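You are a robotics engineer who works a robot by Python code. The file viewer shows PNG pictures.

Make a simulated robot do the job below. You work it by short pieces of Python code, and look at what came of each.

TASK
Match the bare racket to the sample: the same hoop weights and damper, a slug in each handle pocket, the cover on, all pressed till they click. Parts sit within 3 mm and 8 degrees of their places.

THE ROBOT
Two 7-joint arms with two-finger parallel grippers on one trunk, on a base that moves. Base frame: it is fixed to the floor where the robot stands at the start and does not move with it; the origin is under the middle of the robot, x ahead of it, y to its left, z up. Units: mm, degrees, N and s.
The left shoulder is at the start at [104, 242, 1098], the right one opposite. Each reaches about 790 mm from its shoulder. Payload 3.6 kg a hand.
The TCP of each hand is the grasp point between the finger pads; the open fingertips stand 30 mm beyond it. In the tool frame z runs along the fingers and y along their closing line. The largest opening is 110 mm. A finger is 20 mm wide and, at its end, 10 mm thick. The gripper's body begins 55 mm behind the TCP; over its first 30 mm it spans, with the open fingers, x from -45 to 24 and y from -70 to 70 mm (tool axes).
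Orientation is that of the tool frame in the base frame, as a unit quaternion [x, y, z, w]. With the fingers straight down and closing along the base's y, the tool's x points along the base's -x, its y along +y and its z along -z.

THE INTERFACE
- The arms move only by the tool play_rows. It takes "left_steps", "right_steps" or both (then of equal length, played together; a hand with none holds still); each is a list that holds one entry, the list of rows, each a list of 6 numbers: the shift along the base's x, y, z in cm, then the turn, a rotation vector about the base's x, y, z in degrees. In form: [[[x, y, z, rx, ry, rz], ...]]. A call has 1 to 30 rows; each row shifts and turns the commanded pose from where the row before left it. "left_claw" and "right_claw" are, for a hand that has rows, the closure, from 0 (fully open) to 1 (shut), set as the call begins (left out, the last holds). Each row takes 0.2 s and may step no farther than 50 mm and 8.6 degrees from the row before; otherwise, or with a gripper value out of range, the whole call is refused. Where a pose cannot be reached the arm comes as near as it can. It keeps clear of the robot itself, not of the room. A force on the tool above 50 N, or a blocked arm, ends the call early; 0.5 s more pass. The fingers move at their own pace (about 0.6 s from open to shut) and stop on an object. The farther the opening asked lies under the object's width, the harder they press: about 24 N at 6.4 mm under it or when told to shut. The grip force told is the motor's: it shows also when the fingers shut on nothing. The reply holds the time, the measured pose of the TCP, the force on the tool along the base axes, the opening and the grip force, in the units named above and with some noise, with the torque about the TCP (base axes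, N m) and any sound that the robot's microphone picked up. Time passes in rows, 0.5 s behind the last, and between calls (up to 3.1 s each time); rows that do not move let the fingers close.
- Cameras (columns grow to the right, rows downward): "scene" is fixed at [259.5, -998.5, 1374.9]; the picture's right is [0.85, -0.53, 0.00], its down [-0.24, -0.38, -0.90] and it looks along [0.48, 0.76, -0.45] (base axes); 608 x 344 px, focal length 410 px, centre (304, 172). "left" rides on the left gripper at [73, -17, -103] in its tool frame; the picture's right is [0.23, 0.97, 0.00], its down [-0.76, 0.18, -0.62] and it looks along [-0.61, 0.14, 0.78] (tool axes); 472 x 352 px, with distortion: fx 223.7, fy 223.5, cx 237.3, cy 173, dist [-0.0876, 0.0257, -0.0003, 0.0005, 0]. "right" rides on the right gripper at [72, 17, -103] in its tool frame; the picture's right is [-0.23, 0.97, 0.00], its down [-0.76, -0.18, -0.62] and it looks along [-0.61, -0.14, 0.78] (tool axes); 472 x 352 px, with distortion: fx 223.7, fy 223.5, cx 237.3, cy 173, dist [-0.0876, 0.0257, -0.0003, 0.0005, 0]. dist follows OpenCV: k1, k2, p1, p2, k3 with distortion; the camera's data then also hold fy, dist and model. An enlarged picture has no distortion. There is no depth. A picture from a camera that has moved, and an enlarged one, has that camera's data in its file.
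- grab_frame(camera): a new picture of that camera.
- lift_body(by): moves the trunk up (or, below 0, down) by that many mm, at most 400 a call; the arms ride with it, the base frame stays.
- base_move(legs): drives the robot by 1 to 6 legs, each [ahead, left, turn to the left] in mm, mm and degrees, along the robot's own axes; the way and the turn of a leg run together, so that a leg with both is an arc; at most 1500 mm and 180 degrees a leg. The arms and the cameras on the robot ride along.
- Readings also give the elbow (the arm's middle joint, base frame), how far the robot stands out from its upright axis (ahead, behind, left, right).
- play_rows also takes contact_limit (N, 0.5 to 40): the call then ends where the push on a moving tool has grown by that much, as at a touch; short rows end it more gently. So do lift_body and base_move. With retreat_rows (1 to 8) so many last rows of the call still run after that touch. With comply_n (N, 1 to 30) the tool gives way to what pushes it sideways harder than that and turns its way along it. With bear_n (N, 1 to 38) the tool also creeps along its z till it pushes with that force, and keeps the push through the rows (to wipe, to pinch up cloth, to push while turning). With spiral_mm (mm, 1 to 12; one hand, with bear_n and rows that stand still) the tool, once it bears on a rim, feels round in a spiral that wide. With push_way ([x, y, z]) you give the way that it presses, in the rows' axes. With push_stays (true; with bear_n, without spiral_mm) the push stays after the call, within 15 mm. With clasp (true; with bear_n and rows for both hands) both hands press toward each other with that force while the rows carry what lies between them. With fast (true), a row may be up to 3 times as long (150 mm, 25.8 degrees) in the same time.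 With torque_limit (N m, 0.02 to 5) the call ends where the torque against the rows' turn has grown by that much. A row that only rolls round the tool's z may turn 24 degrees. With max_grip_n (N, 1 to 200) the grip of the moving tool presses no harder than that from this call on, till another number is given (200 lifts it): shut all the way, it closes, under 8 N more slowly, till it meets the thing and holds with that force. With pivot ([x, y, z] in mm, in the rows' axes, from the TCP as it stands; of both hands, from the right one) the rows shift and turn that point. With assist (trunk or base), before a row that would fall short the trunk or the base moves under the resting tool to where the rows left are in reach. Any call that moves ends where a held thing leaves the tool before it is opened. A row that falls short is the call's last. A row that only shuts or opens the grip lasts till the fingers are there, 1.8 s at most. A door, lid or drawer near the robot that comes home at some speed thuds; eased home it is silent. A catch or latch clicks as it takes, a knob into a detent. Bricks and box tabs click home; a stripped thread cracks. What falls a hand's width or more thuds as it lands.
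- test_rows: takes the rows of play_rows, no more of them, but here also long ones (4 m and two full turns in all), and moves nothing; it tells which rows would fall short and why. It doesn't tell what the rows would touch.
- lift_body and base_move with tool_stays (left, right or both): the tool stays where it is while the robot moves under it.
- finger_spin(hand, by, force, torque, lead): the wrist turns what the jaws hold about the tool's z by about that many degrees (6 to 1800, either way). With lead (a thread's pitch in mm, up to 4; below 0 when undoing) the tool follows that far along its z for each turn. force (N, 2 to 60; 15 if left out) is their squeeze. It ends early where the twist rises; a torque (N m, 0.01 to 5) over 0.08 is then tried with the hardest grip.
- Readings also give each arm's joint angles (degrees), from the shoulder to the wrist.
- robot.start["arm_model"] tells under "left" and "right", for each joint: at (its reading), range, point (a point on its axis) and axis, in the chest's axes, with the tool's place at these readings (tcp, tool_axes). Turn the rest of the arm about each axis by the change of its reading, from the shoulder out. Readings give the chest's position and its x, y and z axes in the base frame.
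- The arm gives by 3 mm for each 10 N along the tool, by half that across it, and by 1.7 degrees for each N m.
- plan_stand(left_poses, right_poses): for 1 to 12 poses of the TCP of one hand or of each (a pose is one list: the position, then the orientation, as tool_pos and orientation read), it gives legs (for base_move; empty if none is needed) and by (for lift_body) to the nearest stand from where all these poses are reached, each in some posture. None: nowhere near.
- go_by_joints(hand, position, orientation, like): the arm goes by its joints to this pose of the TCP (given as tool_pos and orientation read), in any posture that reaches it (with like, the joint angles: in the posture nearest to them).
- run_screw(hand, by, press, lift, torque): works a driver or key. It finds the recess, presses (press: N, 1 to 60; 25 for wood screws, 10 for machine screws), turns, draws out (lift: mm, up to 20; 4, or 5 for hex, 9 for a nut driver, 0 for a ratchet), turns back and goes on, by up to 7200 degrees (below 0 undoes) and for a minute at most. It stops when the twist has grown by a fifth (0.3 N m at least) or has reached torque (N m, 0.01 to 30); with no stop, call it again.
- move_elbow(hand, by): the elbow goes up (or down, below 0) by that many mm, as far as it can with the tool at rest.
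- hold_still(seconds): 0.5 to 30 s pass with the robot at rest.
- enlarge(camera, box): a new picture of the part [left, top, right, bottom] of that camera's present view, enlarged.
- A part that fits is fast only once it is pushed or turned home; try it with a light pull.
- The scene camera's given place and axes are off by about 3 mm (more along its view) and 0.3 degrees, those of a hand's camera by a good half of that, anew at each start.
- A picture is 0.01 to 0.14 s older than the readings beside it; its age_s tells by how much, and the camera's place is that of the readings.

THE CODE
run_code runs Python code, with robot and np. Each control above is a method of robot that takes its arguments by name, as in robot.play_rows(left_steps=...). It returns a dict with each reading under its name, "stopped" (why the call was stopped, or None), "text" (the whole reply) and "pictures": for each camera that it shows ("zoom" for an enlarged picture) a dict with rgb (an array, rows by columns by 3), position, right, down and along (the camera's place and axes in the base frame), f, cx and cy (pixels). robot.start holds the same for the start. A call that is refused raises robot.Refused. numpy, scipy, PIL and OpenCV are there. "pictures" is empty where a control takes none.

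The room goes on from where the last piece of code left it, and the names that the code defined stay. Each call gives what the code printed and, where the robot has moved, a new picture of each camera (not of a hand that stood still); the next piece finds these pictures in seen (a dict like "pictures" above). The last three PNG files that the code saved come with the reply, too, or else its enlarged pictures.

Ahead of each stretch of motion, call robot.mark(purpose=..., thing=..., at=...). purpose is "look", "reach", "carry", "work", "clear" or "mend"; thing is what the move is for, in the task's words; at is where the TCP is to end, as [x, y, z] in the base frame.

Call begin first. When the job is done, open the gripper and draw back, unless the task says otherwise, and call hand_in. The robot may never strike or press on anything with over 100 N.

Request:
begin()

```text
The code runs in /workdir/runs/start0.
time: 0.0
left_tool_pos: [408.6, 47.4, 1213.8]
left_orientation: [-0.001, 1.0, 0.0, 0.0]
left_contact_force: [-0.2, -0.5, 0.2]
left_torque: [-0.01, 0.0, 0.02]
left_finger_gap: 110.3
left_grasp_force: 0.1
left_joint angles: [148.9, 17.6, -90.4, 87.5, -93.9, 130.8, -152.1]
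left_elbow: [318.0, 308.0, 1318.3]
right_tool_pos: [327.7, -249.7, 1208.1]
right_orientation: [0.0, 1.0, 0.0, 0.0]
right_contact_force: [-0.5, 0.8, 0.5]
right_torque: [0.0, 0.01, 0.02]
right_finger_gap: 109.7
right_grasp_force: 0.0
right_joint angles: [160.8, 55.1, -94.6, 114.0, -101.1, 148.8, -172.5]
right_elbow: [213.6, -481.6, 1268.3]
trunk travel left (down, up): [-215.0, 548.0]
robot x, y, heading: [-1.7, -1.1, 0.1]
stands out: [465.0, 270.0, 368.0, 547.0]
chest position: [85.5, 0.4, 1102.2]
chest axes: [[0.9722, 0.0, -0.234], [0.0, 1.0, 0.0001], [0.234, -0.0001, 0.9722]]
at 0 s; pictures: scene, right, left
```

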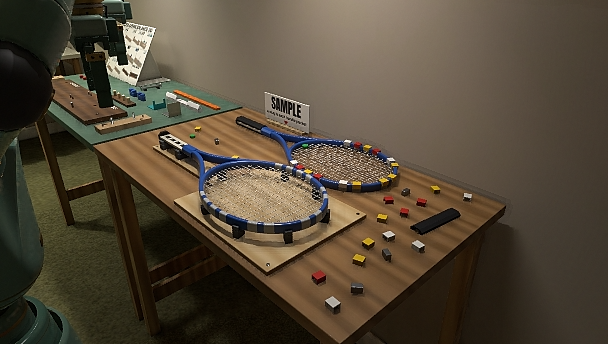

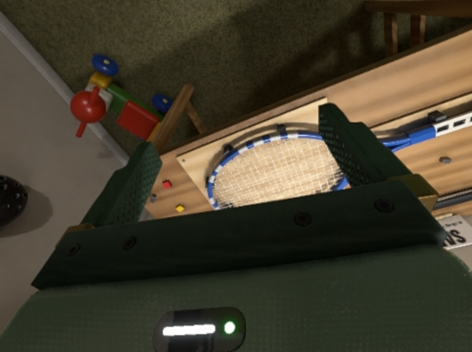

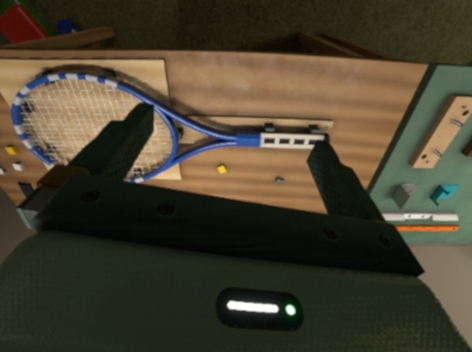

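```python
import cv2, pickle
from PIL import Image
S=robot.start
print(S.keys())
for k,p in S['pictures'].items():
    print(k,{a:(b if a!='rgb' else b.shape) for a,b in p.items()})
print(S['arm_model'])
Z={}
for n,b in dict(a=[230,85,420,205],b=[140,110,340,250],c=[290,170,500,330]).items():
    r=robot.enlarge(camera='scene',box=b)
    Z[n]=r['pictures']['zoom']
    print({a:(b if a!='rgb' else b.shape) for a,b in Z[n].items()})
```

```text
dict_keys(['stopped', 'text', 'time', 'left_tool_pos', 'left_orientation', 'left_contact_force', 'left_torque', 'left_finger_gap', 'left_grasp_force', 'left_joint angles', 'left_elbow', 'right_tool_pos', 'right_orientation', 'right_contact_force', 'right_torque', 'right_finger_gap', 'right_grasp_force', 'right_joint angles', 'right_elbow', 'trunk travel left (down, up)', 'robot x, y, heading', 'stands out', 'chest position', 'chest axes', 'pictures', 'arm_model'])
scene {'position': array([ 259.5, -998.5, 1374.9]), 'right': array([ 0.8454, -0.5341,  0.    ]), 'down': array([-0.2378, -0.3763, -0.8954]), 'along': array([ 0.4783,  0.757 , -0.4452]), 'f': 409.6, 'cx': 304.0, 'cy': 172.0, 'age_s': 0.026, 'rgb': (344, 608, 3)}
right {'position': array([ 254.8, -233.4, 1312.3]), 'right': array([ 0.2283,  0.9736, -0.0014]), 'down': array([ 0.7612, -0.1776,  0.6237]), 'along': array([ 0.6069, -0.1435, -0.7817]), 'f': 223.7, 'cx': 237.3, 'cy': 173.0, 'fy': 223.5, 'dist': array([-0.0876,  0.0257, -0.0003,  0.0005,  0.    ]), 'model': 'radial', 'age_s': 0.029, 'rgb': (352, 472, 3)}
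left {'position': array([ 337.5,   30.2, 1317. ]), 'right': array([-2.293e-01,  9.734e-01,  5.000e-04]), 'down': array([0.7621, 0.1792, 0.6222]), 'along': array([ 0.6056,  0.143 , -0.7829]), 'f': 223.7, 'cx': 237.3, 'cy': 173.0, 'fy': 223.5, 'dist': array([-0.0876,  0.0257, -0.0003,  0.0005,  0.    ]), 'model': 'radial', 'age_s': 0.045, 'rgb': (352, 472, 3)}
{'left': {'at': [148.92, 17.56, -90.39, 87.48, -93.93, 130.78, -152.12], 'range': [[-66.0, 170.0], [-23.0, 147.0], [-147.0, 147.0], [2.0, 144.0], [-164.0, 164.0], [-164.0, 164.0], [-172.0, 172.0]], 'point': [[19.4, 173.8, 0.1], [19.4, 241.8, 0.1], [65.4, 270.1, 76.6], [177.5, 308.2, 262.4], [208.5, 231.6, 312.7], [244.3, 47.7, 369.6], [257.1, 47.7, 316.1]], 'axis': [[0.0, -1.0, 0.0001], [-0.8567, 0.0001, 0.5158], [-0.4918, -0.3017, -0.8168], [0.8556, 0.0064, -0.5175], [-0.1829, 0.9392, -0.2908], [0.2761, 0.766, 0.5805], [-0.2338, 0.0004, 0.9723]], 'slides': [False, False, False, False, False, False, False], 'tcp': [288.7, 47.6, 184.9], 'tool_axes': [[-0.9723, -0.001, -0.2338], [-0.0009, 1.0, -0.0006], [0.2338, -0.0004, -0.9723]]}, 'right': {'at': [160.79, 55.06, -94.63, 114.02, -101.09, 148.82, -172.46], 'range': [[-66.0, 170.0], [-23.0, 147.0], [-147.0, 147.0], [2.0, 144.0], [-164.0, 164.0], [-164.0, 164.0], [-172.0, 172.0]], 'point': [[19.3, -173.6, 0.2], [19.3, -241.6, 0.2], [37.0, -318.3, 50.8], [88.1, -480.7, 190.7], [119.2, -416.9, 256.4], [165.8, -249.4, 346.6], [178.7, -249.4, 293.1]], 'axis': [[0.0, -1.0, 0.0001], [0.9445, -0.0001, -0.3285], [0.1882, -0.8197, 0.5411], [-0.9197, 0.0463, 0.39], [0.2383, 0.8551, 0.4604], [0.0071, 0.8587, -0.5124], [0.2342, 0.0005, -0.9722]], 'slides': [False, False, False, False, False, False, False], 'tcp': [210.3, -249.4, 161.9], 'tool_axes': [[-0.9722, 0.0007, -0.2342], [0.0005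, 1.0, 0.0006], [0.2342, 0.0005, -0.9722]]}}
{'position': array([ 259.5, -998.5, 1374.9]), 'right': array([ 0.8454, -0.5341,  0.    ]), 'down': array([-0.2378, -0.3763, -0.8954]), 'along': array([ 0.4783,  0.757 , -0.4452]), 'f': 1174.1, 'cx': 243.8, 'cy': 249.4, 'age_s': 0.026, 'rgb': (344, 608, 3)}
{'position': array([ 259.5, -998.5, 1374.9]), 'right': array([ 0.8454, -0.5341,  0.    ]), 'down': array([-0.2378, -0.3763, -0.8954]), 'along': array([ 0.4783,  0.757 , -0.4452]), 'f': 1006.4, 'cx': 461.3, 'cy': 152.3, 'age_s': 0.026, 'rgb': (344, 608, 3)}
{'position': array([ 259.5, -998.5, 1374.9]), 'right': array([ 0.8454, -0.5341,  0.    ]), 'down': array([-0.2378, -0.3763, -0.8954]), 'along': array([ 0.4783,  0.757 , -0.4452]), 'f': 880.6, 'cx': 108.3, 'cy': 4.3, 'age_s': 0.026, 'rgb': (344, 608, 3)}
at 0 s; pictures: 002_zoom.png, 003_zoom.png, 004_zoom.png
```

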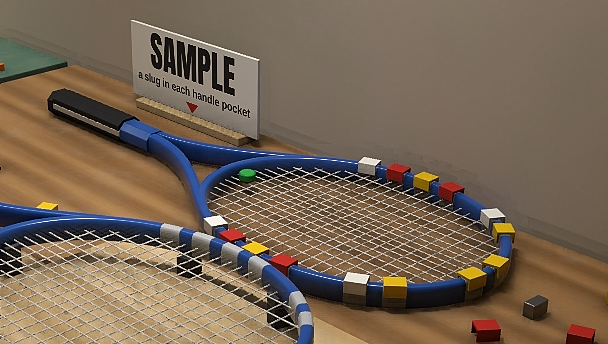

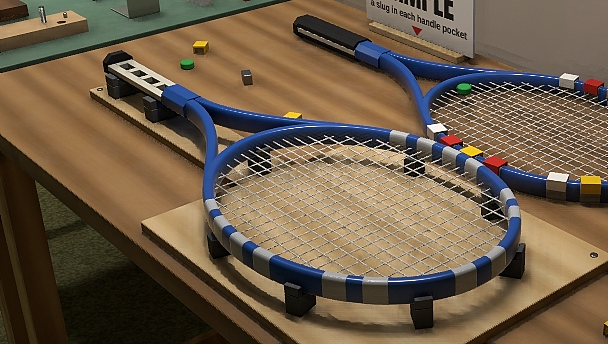

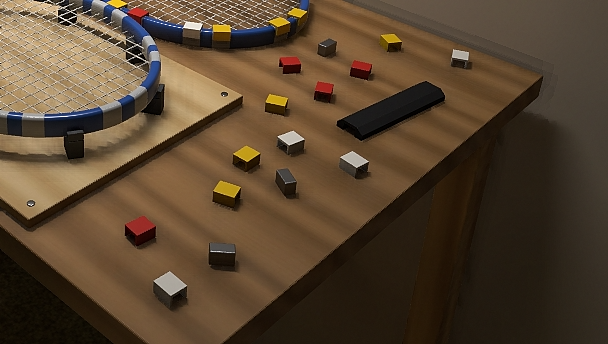

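```python
def zoom(cam,box):
    return robot.enlarge(camera=cam,box=[int(v) for v in box])['pictures']['zoom']
def save(p,name,s=2,gain=1.0):
    im=p['rgb'] if isinstance(p,dict) else p
    im=np.clip(im.astype(float)*gain,0,255).astype(np.uint8)
    im=cv2.resize(im,None,fx=s,fy=s,interpolation=cv2.INTER_CUBIC)
    Image.fromarray(im).save(name)
Z['s1']=zoom('scene',[285,130,386,187]);save(Z['s1'],'s1.png')
Z['s2']=zoom('scene',[320,140,421,197]);save(Z['s2'],'s2.png')
Z['s3']=zoom('scene',[145,115,246,172]);save(Z['s3'],'s3.png')
```

```text
at 0 s; pictures: s1.png, s2.png, s3.png
```

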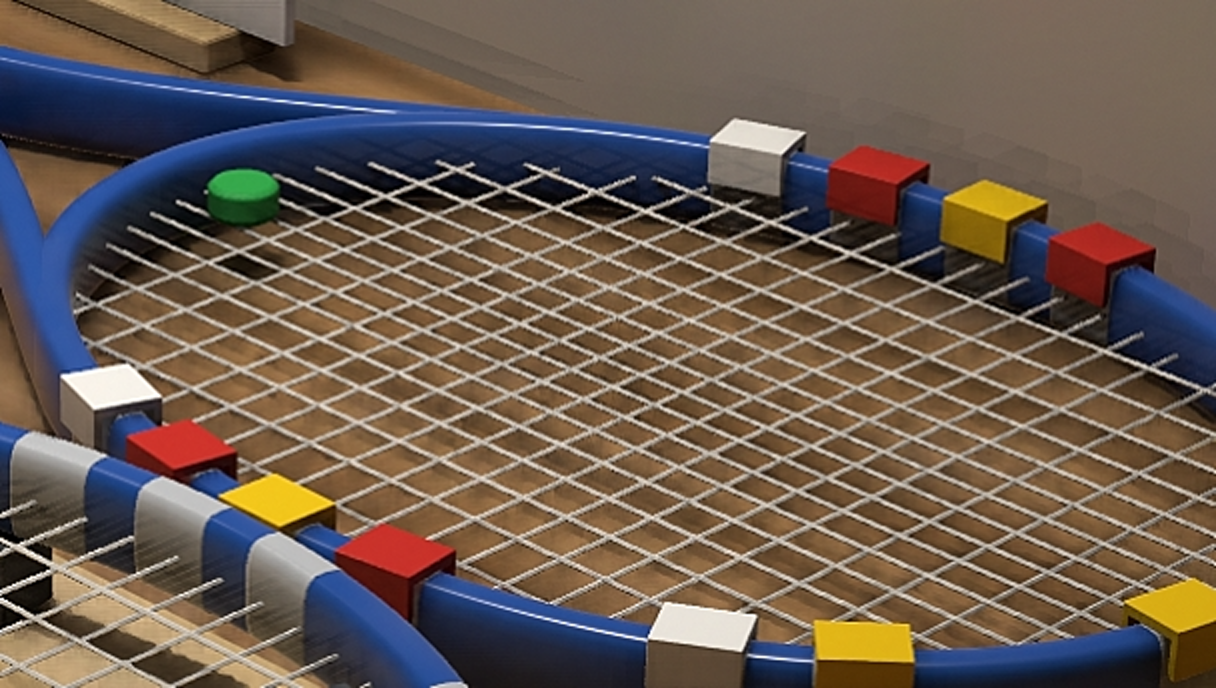

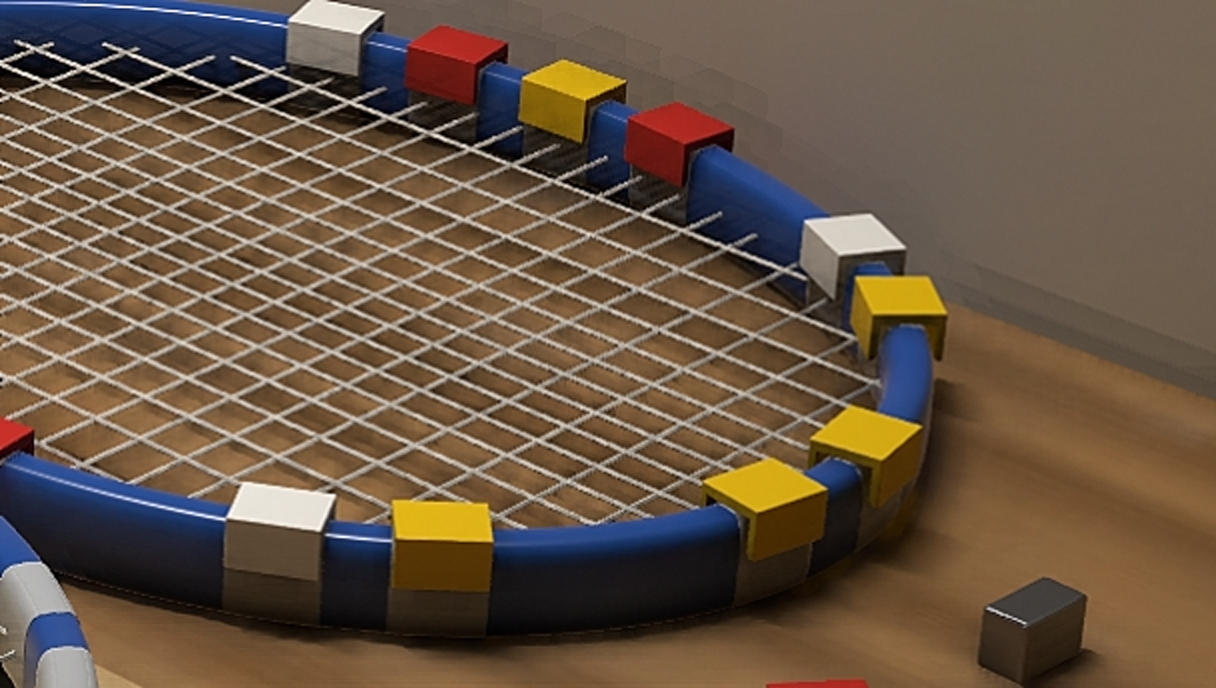

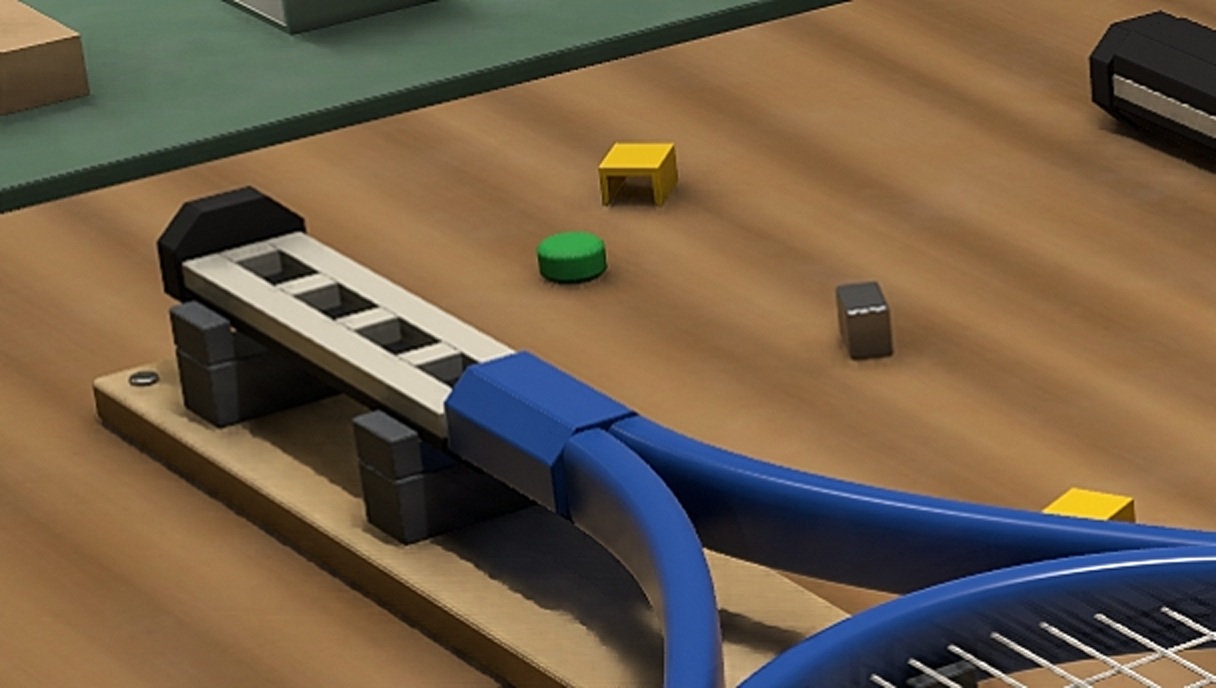

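```python
Z['p1']=zoom('scene',[375,175,476,232]);save(Z['p1'],'s1.png',gain=1.5)
Z['p2']=zoom('scene',[340,218,441,275]);save(Z['p2'],'s2.png',gain=1.5)
Z['p3']=zoom('scene',[295,260,396,317]);save(Z['p3'],'s3.png',gain=1.5)
```

```text
at 0 s; pictures: s1.png, s2.png, s3.png
```

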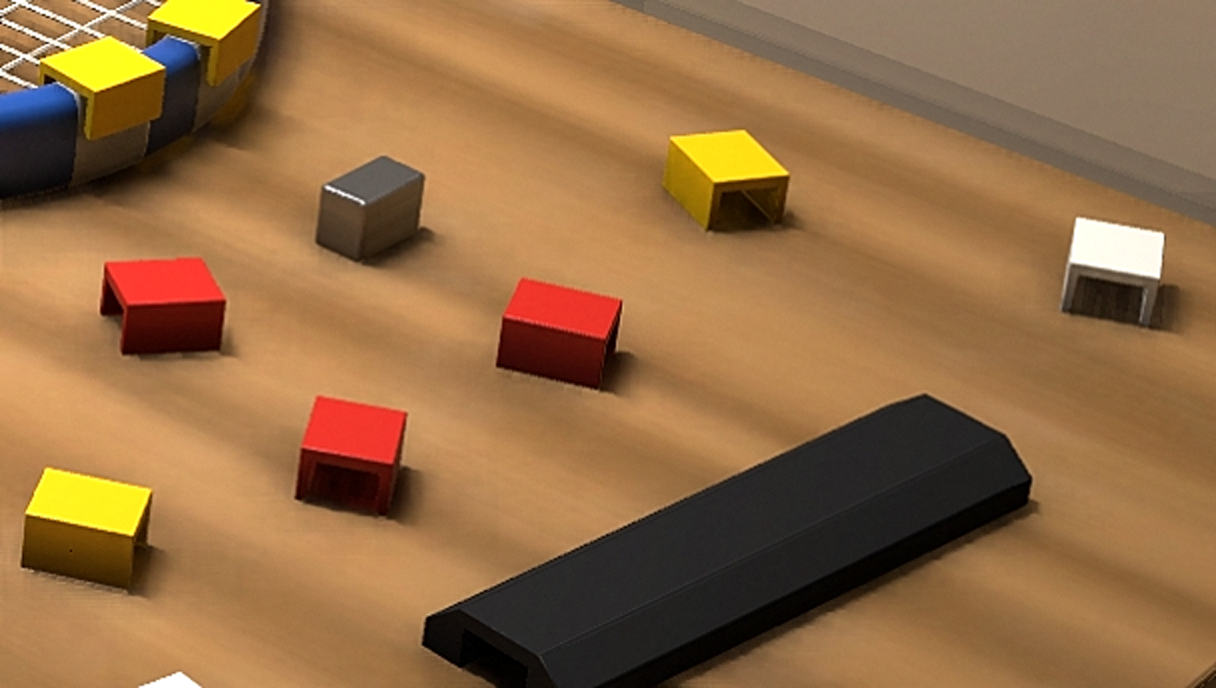

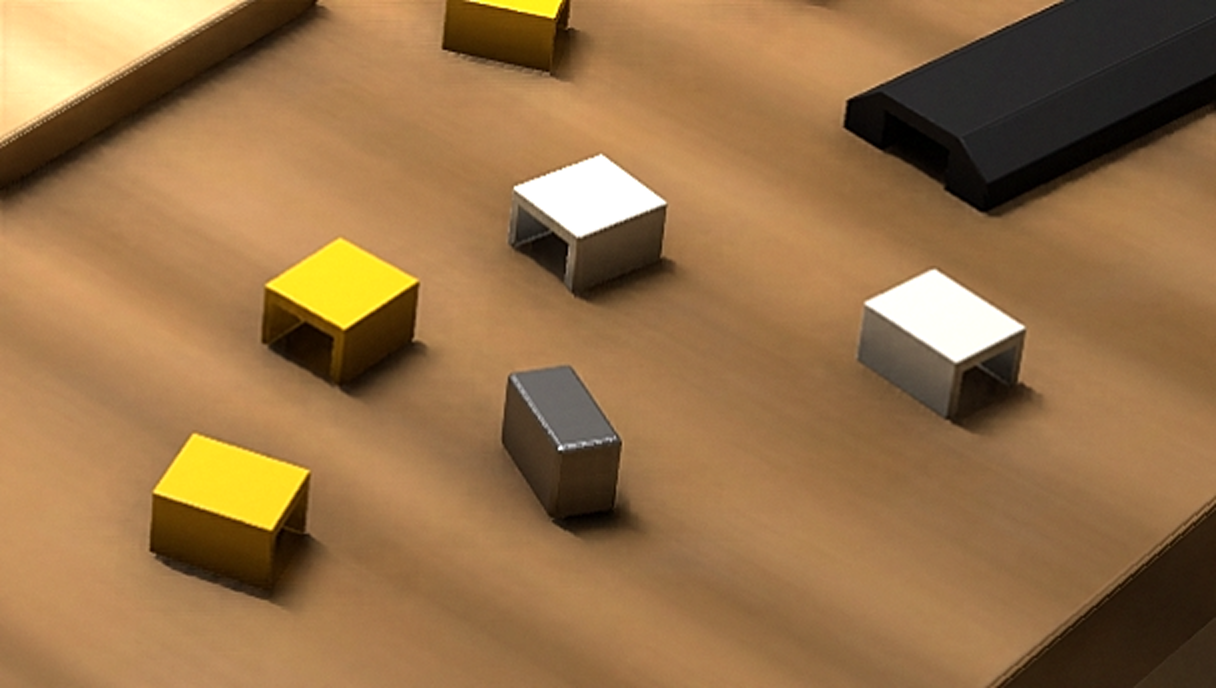

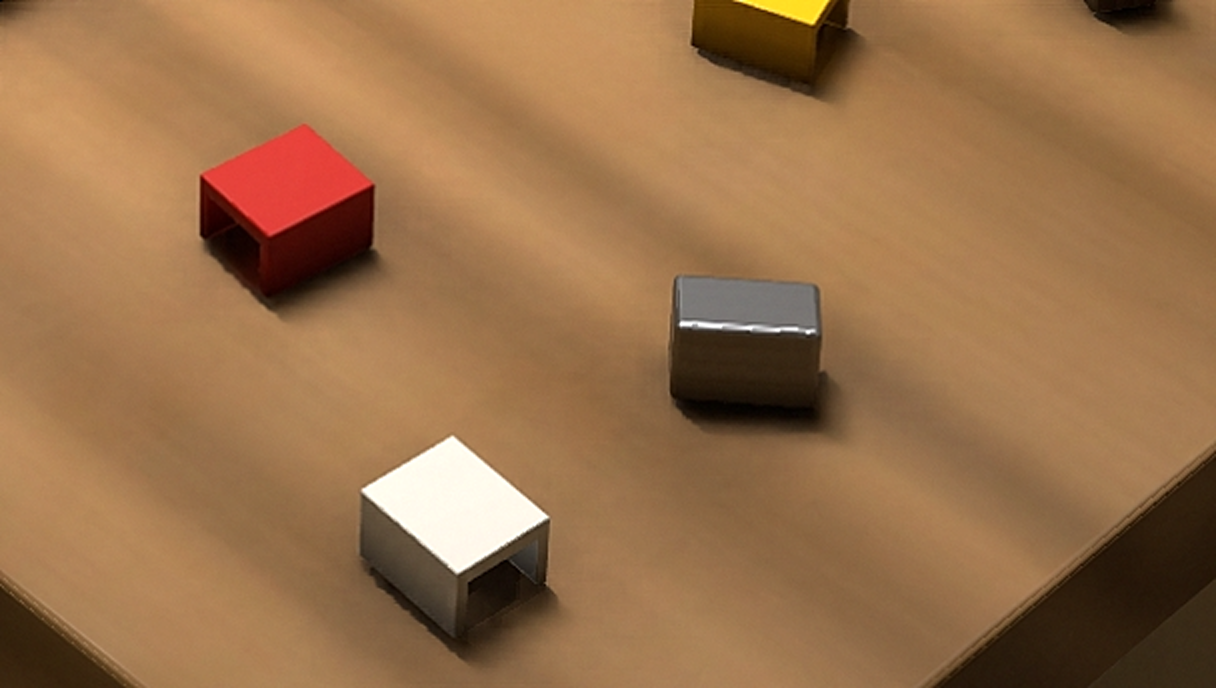

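```python
Z['p4']=zoom('scene',[385,195,486,252]);save(Z['p4'],'s1.png',gain=2.5)
Z['h']=zoom('scene',[222,100,323,157]);save(Z['h'],'s2.png',gain=1.8)
Z['b']=zoom('scene',[190,152,345,240]);save(Z['b'],'s3.png',gain=1.3)
```

```text
at 0 s; pictures: s1.png, s2.png, s3.png
```

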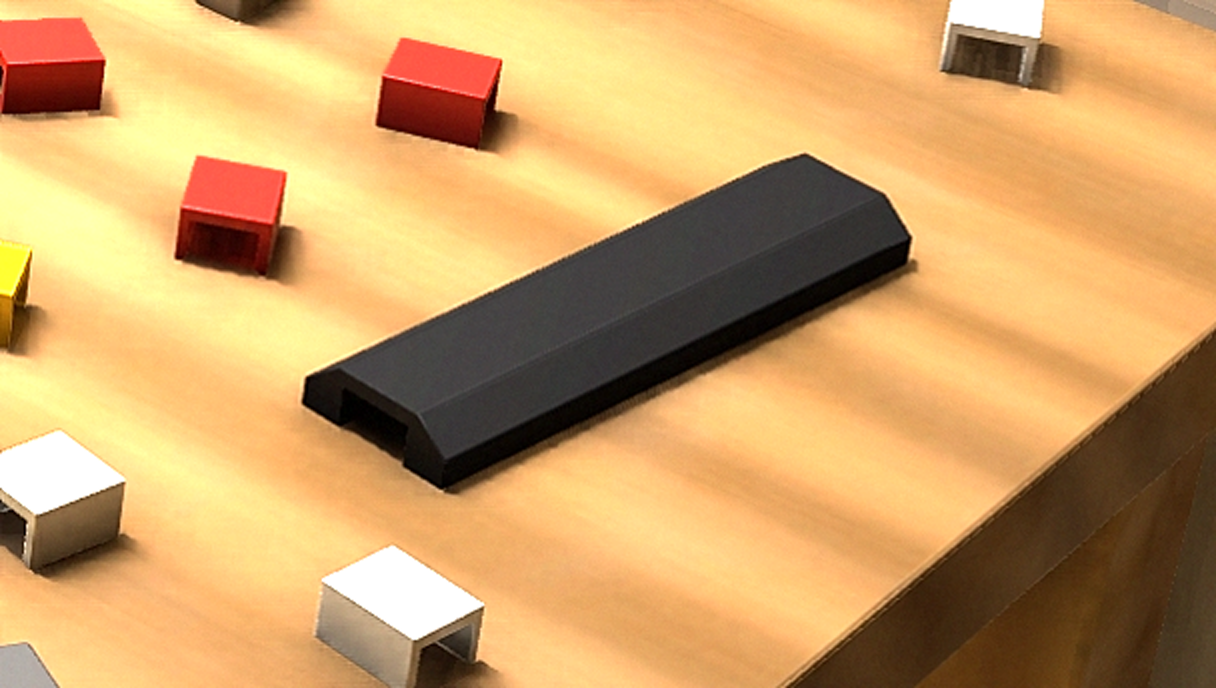

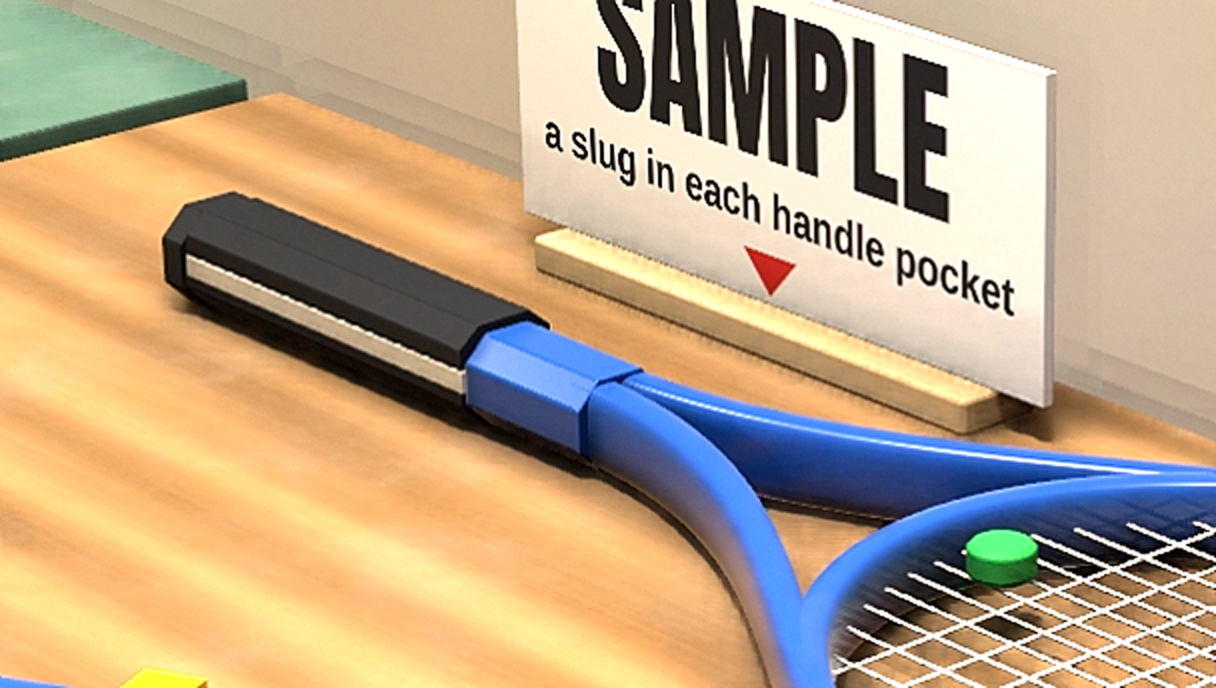

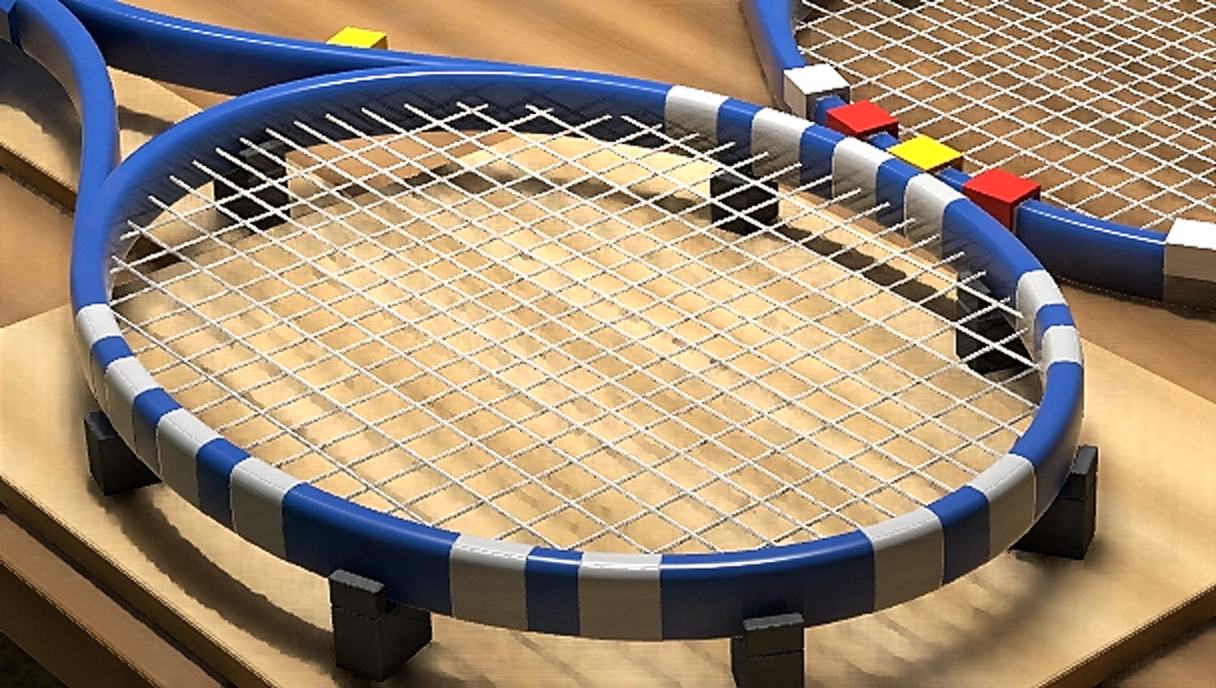

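```python
Z['L1']=zoom('left',[0,50,190,190]);save(Z['L1'],'s1.png',s=2.5)
Z['L2']=zoom('left',[205,95,345,200]);save(Z['L2'],'s2.png',s=2.5)
Z['R1']=zoom('right',[150,95,350,230]);save(Z['R1'],'s3.png',s=2.5)
for k in ['L1','L2','R1']: print({a:(b if a!='rgb' else b.shape) for a,b in Z[k].items()})
```

```text
{'position': array([ 337.5,   30.2, 1317. ]), 'right': array([-2.293e-01,  9.734e-01,  5.000e-04]), 'down': array([0.7621, 0.1792, 0.6222]), 'along': array([ 0.6056,  0.143 , -0.7829]), 'f': 504.3, 'cx': 579.0, 'cy': 304.5, 'age_s': 0.045, 'rgb': (351, 472, 3)}
{'position': array([ 337.5,   30.2, 1317. ]), 'right': array([-2.293e-01,  9.734e-01,  5.000e-04]), 'down': array([0.7621, 0.1792, 0.6222]), 'along': array([ 0.6056,  0.143 , -0.7829]), 'f': 726.8, 'cx': 109.0, 'cy': 261.0, 'age_s': 0.045, 'rgb': (351, 472, 3)}
{'position': array([ 254.8, -233.4, 1312.3]), 'right': array([ 0.2283,  0.9736, -0.0014]), 'down': array([ 0.7612, -0.1776,  0.6237]), 'along': array([ 0.6069, -0.1435, -0.7817]), 'f': 513.5, 'cx': 205.2, 'cy': 200.3, 'age_s': 0.029, 'rgb': (351, 472, 3)}
at 0 s; pictures: s1.png, s2.png, s3.png
```

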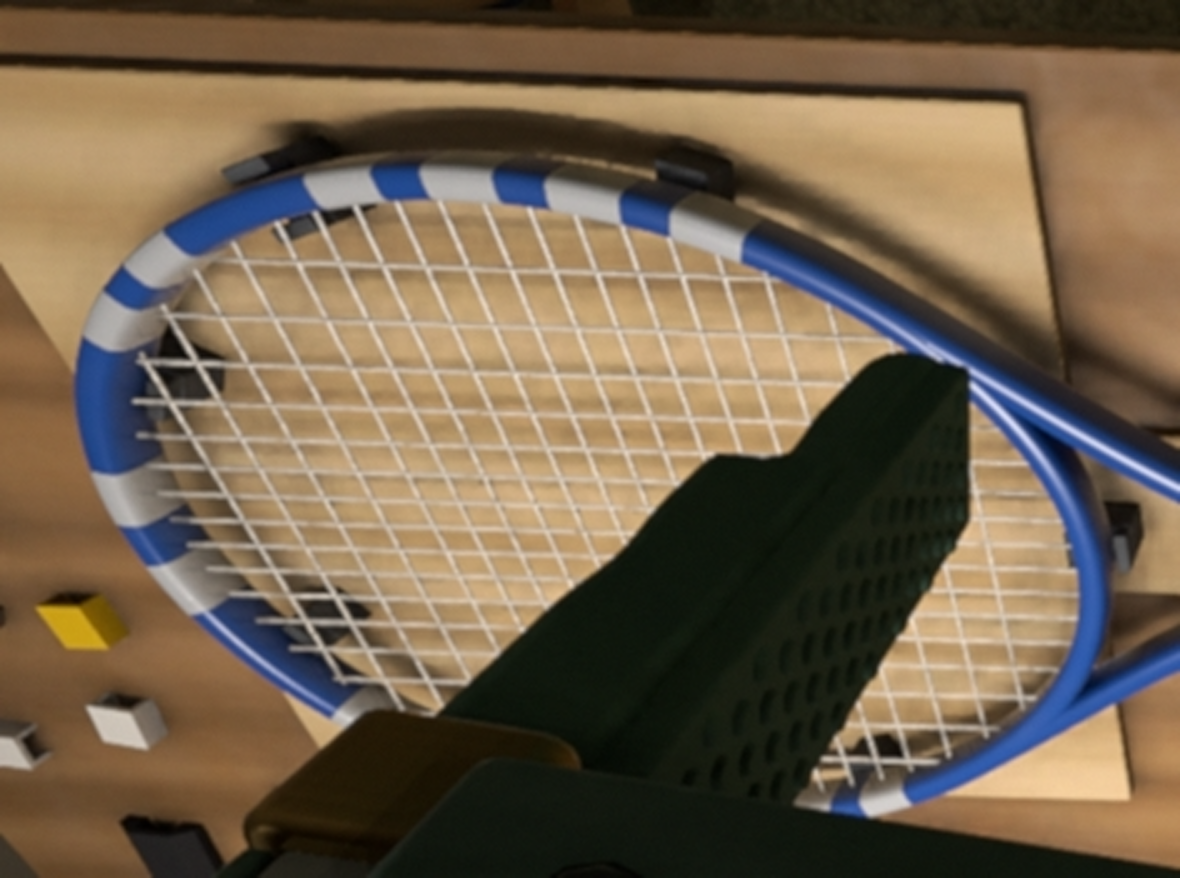

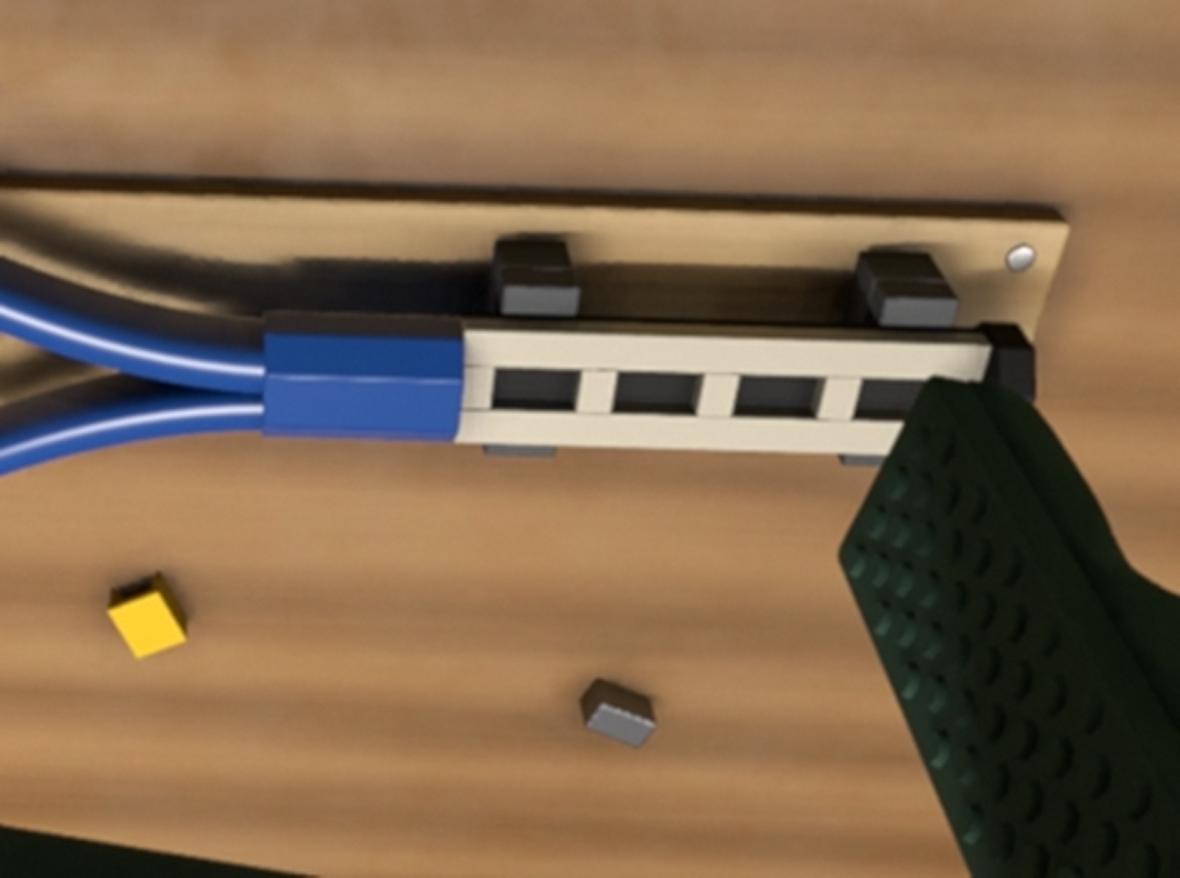

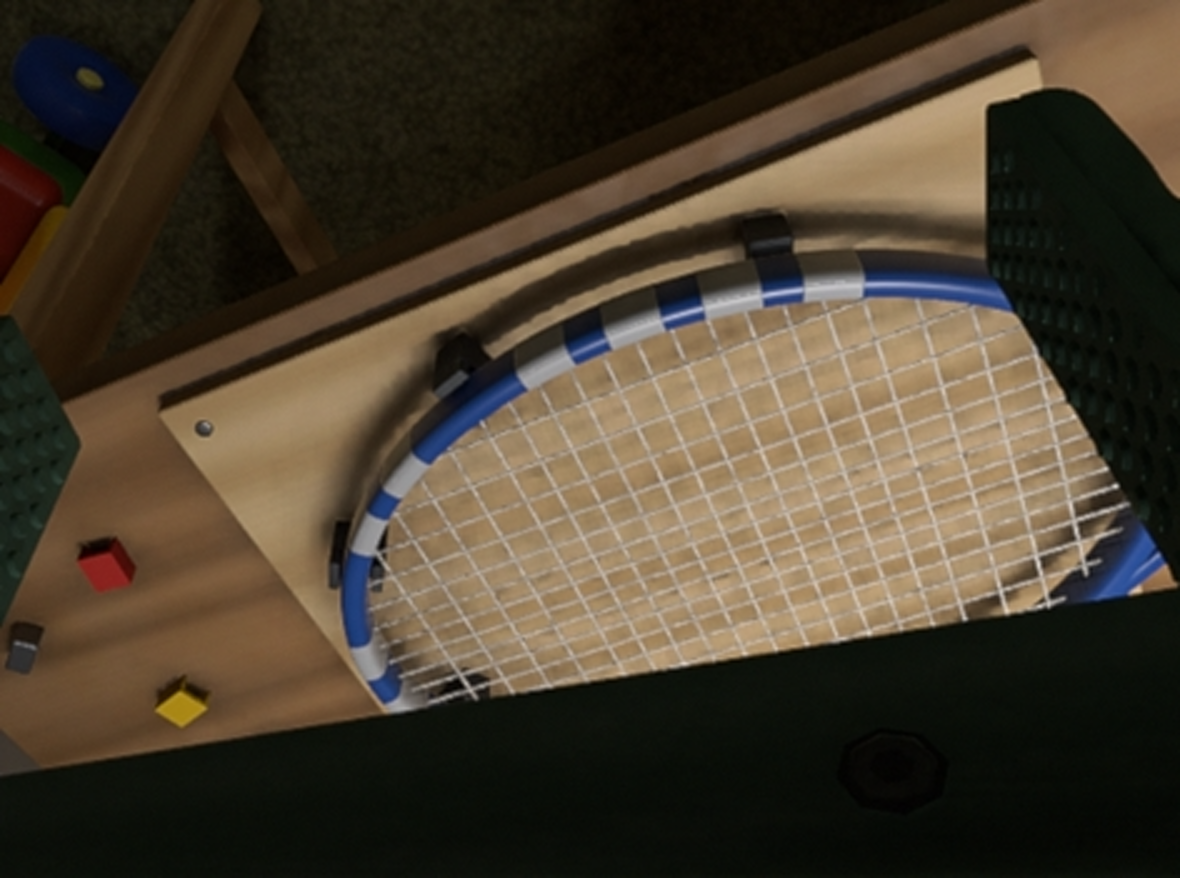

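```python
from scipy.optimize import least_squares
from scipy.spatial.transform import Rotation as Rot
np.set_printoptions(precision=2,suppress=True,linewidth=160)
def axes(p):
    M=np.array([p['right'],p['down'],p['along']],float)
    U,_,Vt=np.linalg.svd(M); return U@Vt
def ray(p,u,v,s=1):
    # u,v in picture scaled by s (pixel-edge coordinates)
    u=u/s; v=v/s
    if 'dist' in p:
        K=np.array([[p['f'],0,p['cx']],[0,p['fy'],p['cy']],[0,0,1]])
        x,y=cv2.undistortPoints(np.array([[[u,v]]],float),K,np.array(p['dist']))[0,0]
    else: x=(u-p['cx'])/p['f']; y=(v-p['cy'])/p['f']
    d=axes(p).T@np.array([x,y,1.]); return np.array(p['position'],float),d/np.linalg.norm(d)
def proj(p,P):
    P=np.atleast_2d(P); c=(P-p['position'])@axes(p).T
    x=c[:,0]/c[:,2]; y=c[:,1]/c[:,2]
    if 'dist' in p:
        k1,k2,p1,p2,k3=p['dist']; r2=x*x+y*y; q=1+k1*r2+k2*r2*r2
        x,y=x*q+2*p1*x*y+p2*(r2+2*x*x), y*q+p1*(r2+2*y*y)+2*p2*x*y
    return np.c_[x*p['f']+p['cx'],y*p.get('fy',p['f'])+p['cy']]
def onz(p,u,v,z,s=1):
    o,d=ray(p,u,v,s); return o+d*(z-o[2])/d[2]
def tri(*rs):
    A=np.zeros((3,3));b=np.zeros(3)
    for o,d in rs:
        M=np.eye(3)-np.outer(d,d);A+=M;b+=M@o
    X=np.linalg.solve(A,b)
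    return X,np.array([np.linalg.norm(np.cross(X-o,d)) for o,d in rs])
print('screw handle',tri(ray(Z['s3'],144,378,2),ray(Z['L2'],1020,257,2.5)))
print('board corner',tri(ray(Z['L1'],1024,101,2.5),ray(Z['R1'],1037,56,2.5)))
print('slug L top',tri(ray(Z['s3'],863,297,2),ray(Z['L2'],620,725,2.5)))
print('red top',tri(ray(Z['p3'],288,181,2),ray(Z['R1'],107,570,2.5)))
print('yellow top',tri(ray(Z['p2'],232,481,2),ray(Z['R1'],181,708,2.5)))
print('yellow2 top',tri(ray(Z['p2'],342,283,2),ray(Z['L1'],78,626,2.5)))
print('white top',tri(ray(Z['p2'],590,196,2),ray(Z['L1'],119,727,2.5)))
print('handle corner',tri(ray(Z['s3'],183,262,2),ray(Z['L2'],990,344,2.5)))
print('band',tri(ray(Z['b'],260,468,2),ray(Z['L1'],340,187,2.5),ray(Z['R1'],545,368,2.5)))
print('band',tri(ray(Z['b'],98,318,2),ray(Z['L1'],710,232,2.5),ray(Z['R1'],833,288,2.5)))
print(robot.start['text'])
```

```text
screw handle (array([508.46, 279.41, 863.52]), array([0.36, 0.36]))
board corner (array([457.18, -87.04, 849.14]), array([0.08, 0.08]))
slug L top (array([692.03, 231.46, 863.57]), array([0.25, 0.25]))
red top (array([ 600.52, -509.62,  864.73]), array([0.79, 0.79]))
yellow top (array([ 695.18, -511.52,  866.  ]), array([0.38, 0.38]))
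yellow2 top (array([ 753.07, -472.11,  859.31]), array([0.37, 0.37]))
white top (array([ 808.14, -475.93,  859.93]), array([0.96, 0.96]))
handle corner (array([519.79, 264.13, 899.08]), array([0.8, 0.8]))
band (array([ 511.91, -277.64,  907.97]), array([2.15, 3.76, 4.37]))
band (array([ 503.01, -170.49,  905.81]), array([2.47, 2.89, 3.9 ]))
time: 0.0
left_tool_pos: [408.6, 47.4, 1213.8]
left_orientation: [-0.001, 1.0, 0.0, 0.0]
left_contact_force: [-0.2, -0.5, 0.2]
left_torque: [-0.01, 0.0, 0.02]
left_finger_gap: 110.3
left_grasp_force: 0.1
left_joint angles: [148.9, 17.6, -90.4, 87.5, -93.9, 130.8, -152.1]
left_elbow: [318.0, 308.0, 1318.3]
right_tool_pos: [327.7, -249.7, 1208.1]
right_orientation: [0.0, 1.0, 0.0, 0.0]
right_contact_force: [-0.5, 0.8, 0.5]
right_torque: [0.0, 0.01, 0.02]
right_finger_gap: 109.7
right_grasp_force: 0.0
right_joint angles: [160.8, 55.1, -94.6, 114.0, -101.1, 148.8, -172.5]
right_elbow: [213.6, -481.6, 1268.3]
trunk travel left (down, up): [-215.0, 548.0]
robot x, y, heading: [-1.7, -1.1, 0.1]
stands out: [465.0, 270.0, 368.0, 547.0]
chest position: [85.5, 0.4, 1102.2]
chest axes: [[0.9722, 0.0, -0.234], [0.0, 1.0, 0.0001], [0.234, -0.0001, 0.9722]]
at 0 s; pictures: none, as the robot has not moved
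```

```python
clicks={
'Y1':('p1',[(668,136),(744,129),(789,175),(714,183)],{0:(664,184),3:(708,230),2:(783,222)},(3,2)),
'W1':('p1',[(1076,217),(1165,232),(1161,280),(1068,263)],{3:(1061,311),2:(1151,325)},(3,2)),
'R1':('p1',[(105,262),(202,257),(226,300),(126,305)],{3:(121,354),2:(221,349),0:(100,311)},(0,3)),
'R2':('p1',[(523,278),(622,298),(606,338),(503,317)],{3:(497,367),2:(599,388)},(1,2)),
'R3':('p1',[(317,396),(408,411),(396,464),(301,448)],{3:(295,499),2:(387,514)},(3,2)),
'Y2':('p1',[(45,468),(152,488),(135,536),(25,515)],{3:(22,567),2:(129,589)},(1,2)),
'W2':('p2',[(513,188),(603,154),(667,203),(578,238)],{0:(509,243),3:(573,294),2:(662,258)},(0,3)),
'Y3':('p2',[(265,286),(340,237),(419,280),(343,331)],{0:(262,342),3:(339,386),2:(415,337)},(0,3)),
'W3':('p2',[(863,304),(935,269),(1026,327),(955,364)],{0:(858,360),3:(948,418),2:(1018,383)},(3,2)),
'Y4':('p2',[(153,491),(195,433),(311,471),(271,530)],{0:(150,550),3:(268,589)},(3,2)),
'R4':('p3',[(200,176),(305,124),(375,184),(269,237)],{0:(200,236),3:(268,298),2:(373,245)},(0,3)),
'W4':('p3',[(361,490),(452,435),(550,518),(458,575)],{0:(361,555),3:(457,640),2:(546,582)},(3,2)),
'Y5':('s3',[(618,143),(675,143),(660,168),(599,168)],{3:(602,206),2:(661,206),1:(677,180)},(3,2)),
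'SA':('p1',[(321,187),(385,154),(425,172),(363,205)],{0:(317,241),3:(360,262),2:(419,228)},(0,3)),
'SB':('p2',[(507,372),(570,364),(623,440),(558,449)],{0:(502,441),3:(553,520),2:(616,512)},(3,2)),
'SC':('p3',[(675,274),(821,282),(821,333),(674,324)],{3:(670,401),2:(816,409)},(1,2)),
}
ZT=849.
parts={}
for k,(im,top,bot,op) in clicks.items():
    p=Z[im]; h=12 if k[0]!='S' else 16
    for it in range(5):
        T=np.array([onz(p,*c,ZT+h,2) for c in top])
        hs=[]
        for i,c in bot.items():
            f=least_squares(lambda z:proj(p,[T[i,0],T[i,1],z[0]])[0]*2-c,[ZT]); hs.append(ZT+h-f.x[0])
        h=np.mean(hs)
    w=T[op[0]]-T[op[1]]; 
    e=[T[(i+1)%4]-T[i] for i in range(4)]
    a=(e[0]-e[2])/2;b=(e[1]-e[3])/2
    if abs(a@w)>abs(b@w): a,b=b,a
    ya=np.degrees(np.arctan2(a[1],a[0]))%180; yb=(np.degrees(np.arctan2(b[1],b[0]))+90)%180
    yaw=ya+(((yb-ya+90)%180)-90)/2
    parts[k]=np.r_[T.mean(0)[:2],yaw]
    print(k,T.mean(0),'L %.1f W %.1f H %.1f yaw %.1f %.1f'%(np.linalg.norm(a),np.linalg.norm(b),h,ya,yb))
print('cover',[onz(Z['p4'],*c,ZT,2) for c in [(302,404),(443,490),(908,262)]])
print('cover top',[onz(Z['p4'],*c,ZT+12,2) for c in [(340,369),(418,413),(885,194),(806,153)]])
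print('damper',onz(Z['s3'],572,244,ZT+8,2))
print('Y6',[onz(Z['L2'],*c,ZT+12,2.5) for c in [(108,609),(157,590),(186,639),(138,658)]])
sp=S['pictures']['scene']
print('table',[onz(sp,*c,ZT) for c in [(505,206),(94,145),(241,107),(338,343)]])
print('legs',[onz(sp,*c,0) for c in [(155,333),(71,224)]])
```

```text
Y1 [1053.18 -386.6   860.65] L 21.4 W 17.7 H 11.7 yaw 68.0 68.8
W1 [1091.6  -457.65  860.18] L 21.6 W 18.0 H 11.2 yaw 34.8 35.7
R1 [ 912.01 -361.72  860.76] L 20.9 W 17.8 H 11.8 yaw 153.4 152.2
R2 [ 973.58 -413.75  860.86] L 20.4 W 17.8 H 11.9 yaw 123.7 121.7
R3 [ 903.64 -425.16  860.67] L 20.8 W 18.0 H 11.7 yaw 37.9 39.0
Y2 [ 841.31 -417.1   860.89] L 20.9 W 18.0 H 11.9 yaw 127.4 126.8
W2 [ 805.77 -477.6   860.99] L 20.9 W 17.6 H 12.0 yaw 178.3 177.5
Y3 [ 750.93 -474.04  860.94] L 21.1 W 17.5 H 11.9 yaw 11.5 10.5
W3 [ 833.16 -536.72  860.7 ] L 20.5 W 18.2 H 11.7 yaw 92.1 92.3
Y4 [ 699.93 -506.58  861.11] L 20.6 W 17.5 H 12.1 yaw 118.7 118.3
R4 [ 603.98 -505.36  861.09] L 20.8 W 17.4 H 12.1 yaw 3.7 4.1
W4 [ 585.28 -575.59  861.3 ] L 20.9 W 17.6 H 12.3 yaw 95.8 96.3
Y5 [679.95 381.42 860.86] L 21.4 W 17.6 H 11.9 yaw 57.4 57.7
SA [ 977.5 -355.6  862.6] L 22.3 W 10.6 H 13.6 yaw 8.8 9.0
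SB [ 757.36 -523.19  863.65] L 21.3 W 11.4 H 14.7 yaw 71.2 69.4
SC [ 644.88 -567.64  863.88] L 21.8 W 11.0 H 14.9 yaw 142.9 140.7
cover [array([ 873.99, -474.36,  849.  ]), array([ 875.59, -508.03,  849.  ]), array([1010.45, -502.56,  849.  ])]
cover top [array([ 874.25, -481.86,  861.  ]), array([ 875.77, -499.73,  861.  ]), array([1009.75, -495.16,  861.  ]), array([1009.07, -476.51,  861.  ])]
damper [642.27 331.03 857.  ]
Y6 [array([685.05,  59.12, 861.  ]), array([674.22,  72.71, 861.  ]), array([691.18,  85.41, 861.  ]), array([702.31,  71.95, 861.  ])]
table [array([1143.63, -529.15,  849.  ]), array([341.93, 439.23, 849.  ]), array([929.26, 561.24, 849.  ]), array([ 547.93, -641.77,  849.  ])]
legs [array([392.79, 387.16,   0.  ]), array([ 178.78, 1493.89,    0.  ])]
at 0 s; pictures: none, as the robot has not moved
```

```python
rp=S['pictures']['right']; lp=S['pictures']['left']
print('toy',[onz(rp,*c,z) for c,z in [((104,65),40),((162,103),40),((88,105),200),((135,120),120)]])
print('leg',onz(rp,190,88,0),'leg2',onz(rp,372,5,0))
def Rdown(yaw):
    # yaw 0: closing along base y, camera on the robot's side
    return Rot.from_euler('z',yaw,degrees=True)*Rot.from_quat([0,1,0,0])
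def pose(x,y,z,yaw): return [x,y,z]+list(Rdown(yaw).as_quat())
for nm,ps in dict(far=[pose(1092,-458,885,35)],far2=[pose(1053,-387,885,68)],mid=[pose(912,-362,885,-27)],
   both=[pose(1092,-458,885,35),pose(520,-220,935,-80)],
   all=[pose(1092,-458,885,35),pose(520,-220,935,-80),pose(585,-575,885,-84),pose(540,250,935,100)]).items():
    r=robot.plan_stand(right_poses=ps); print(nm,r['text'])
save(zoom('scene',[0,0,300,344]),'s1.png',gain=2.5)
save(zoom('right',[0,0,260,200]),'s2.png',gain=2)
save(zoom('left',[0,0,472,200]),'s3.png',gain=2)
```

```text
toy [array([  346.09, -1001.6 ,    40.  ]), array([ 625.91, -779.55,   40.  ]), array([  488.56, -1104.27,   200.  ]), array([ 658.21, -944.59,  120.  ])]
leg [ 593.2  -598.14    0.  ] leg2 [401.41 404.86   0.  ]
far legs: [[375.0, -375.0, 0.0], [0.0, 0.0, 60.0]]
by: 100.0
far2 legs: [[375.0, -375.0, 0.0], [0.0, 0.0, 60.0]]
by: 100.0
mid legs: [[225.0, -150.0, 0.0], [0.0, 0.0, 30.0]]
by: 0.0
both legs: [[300.0, -450.0, 0.0], [0.0, 0.0, 60.0]]
by: 0.0
all legs: None
by: None
at 0 s; pictures: scene, s1.png, s2.png, s3.png
```

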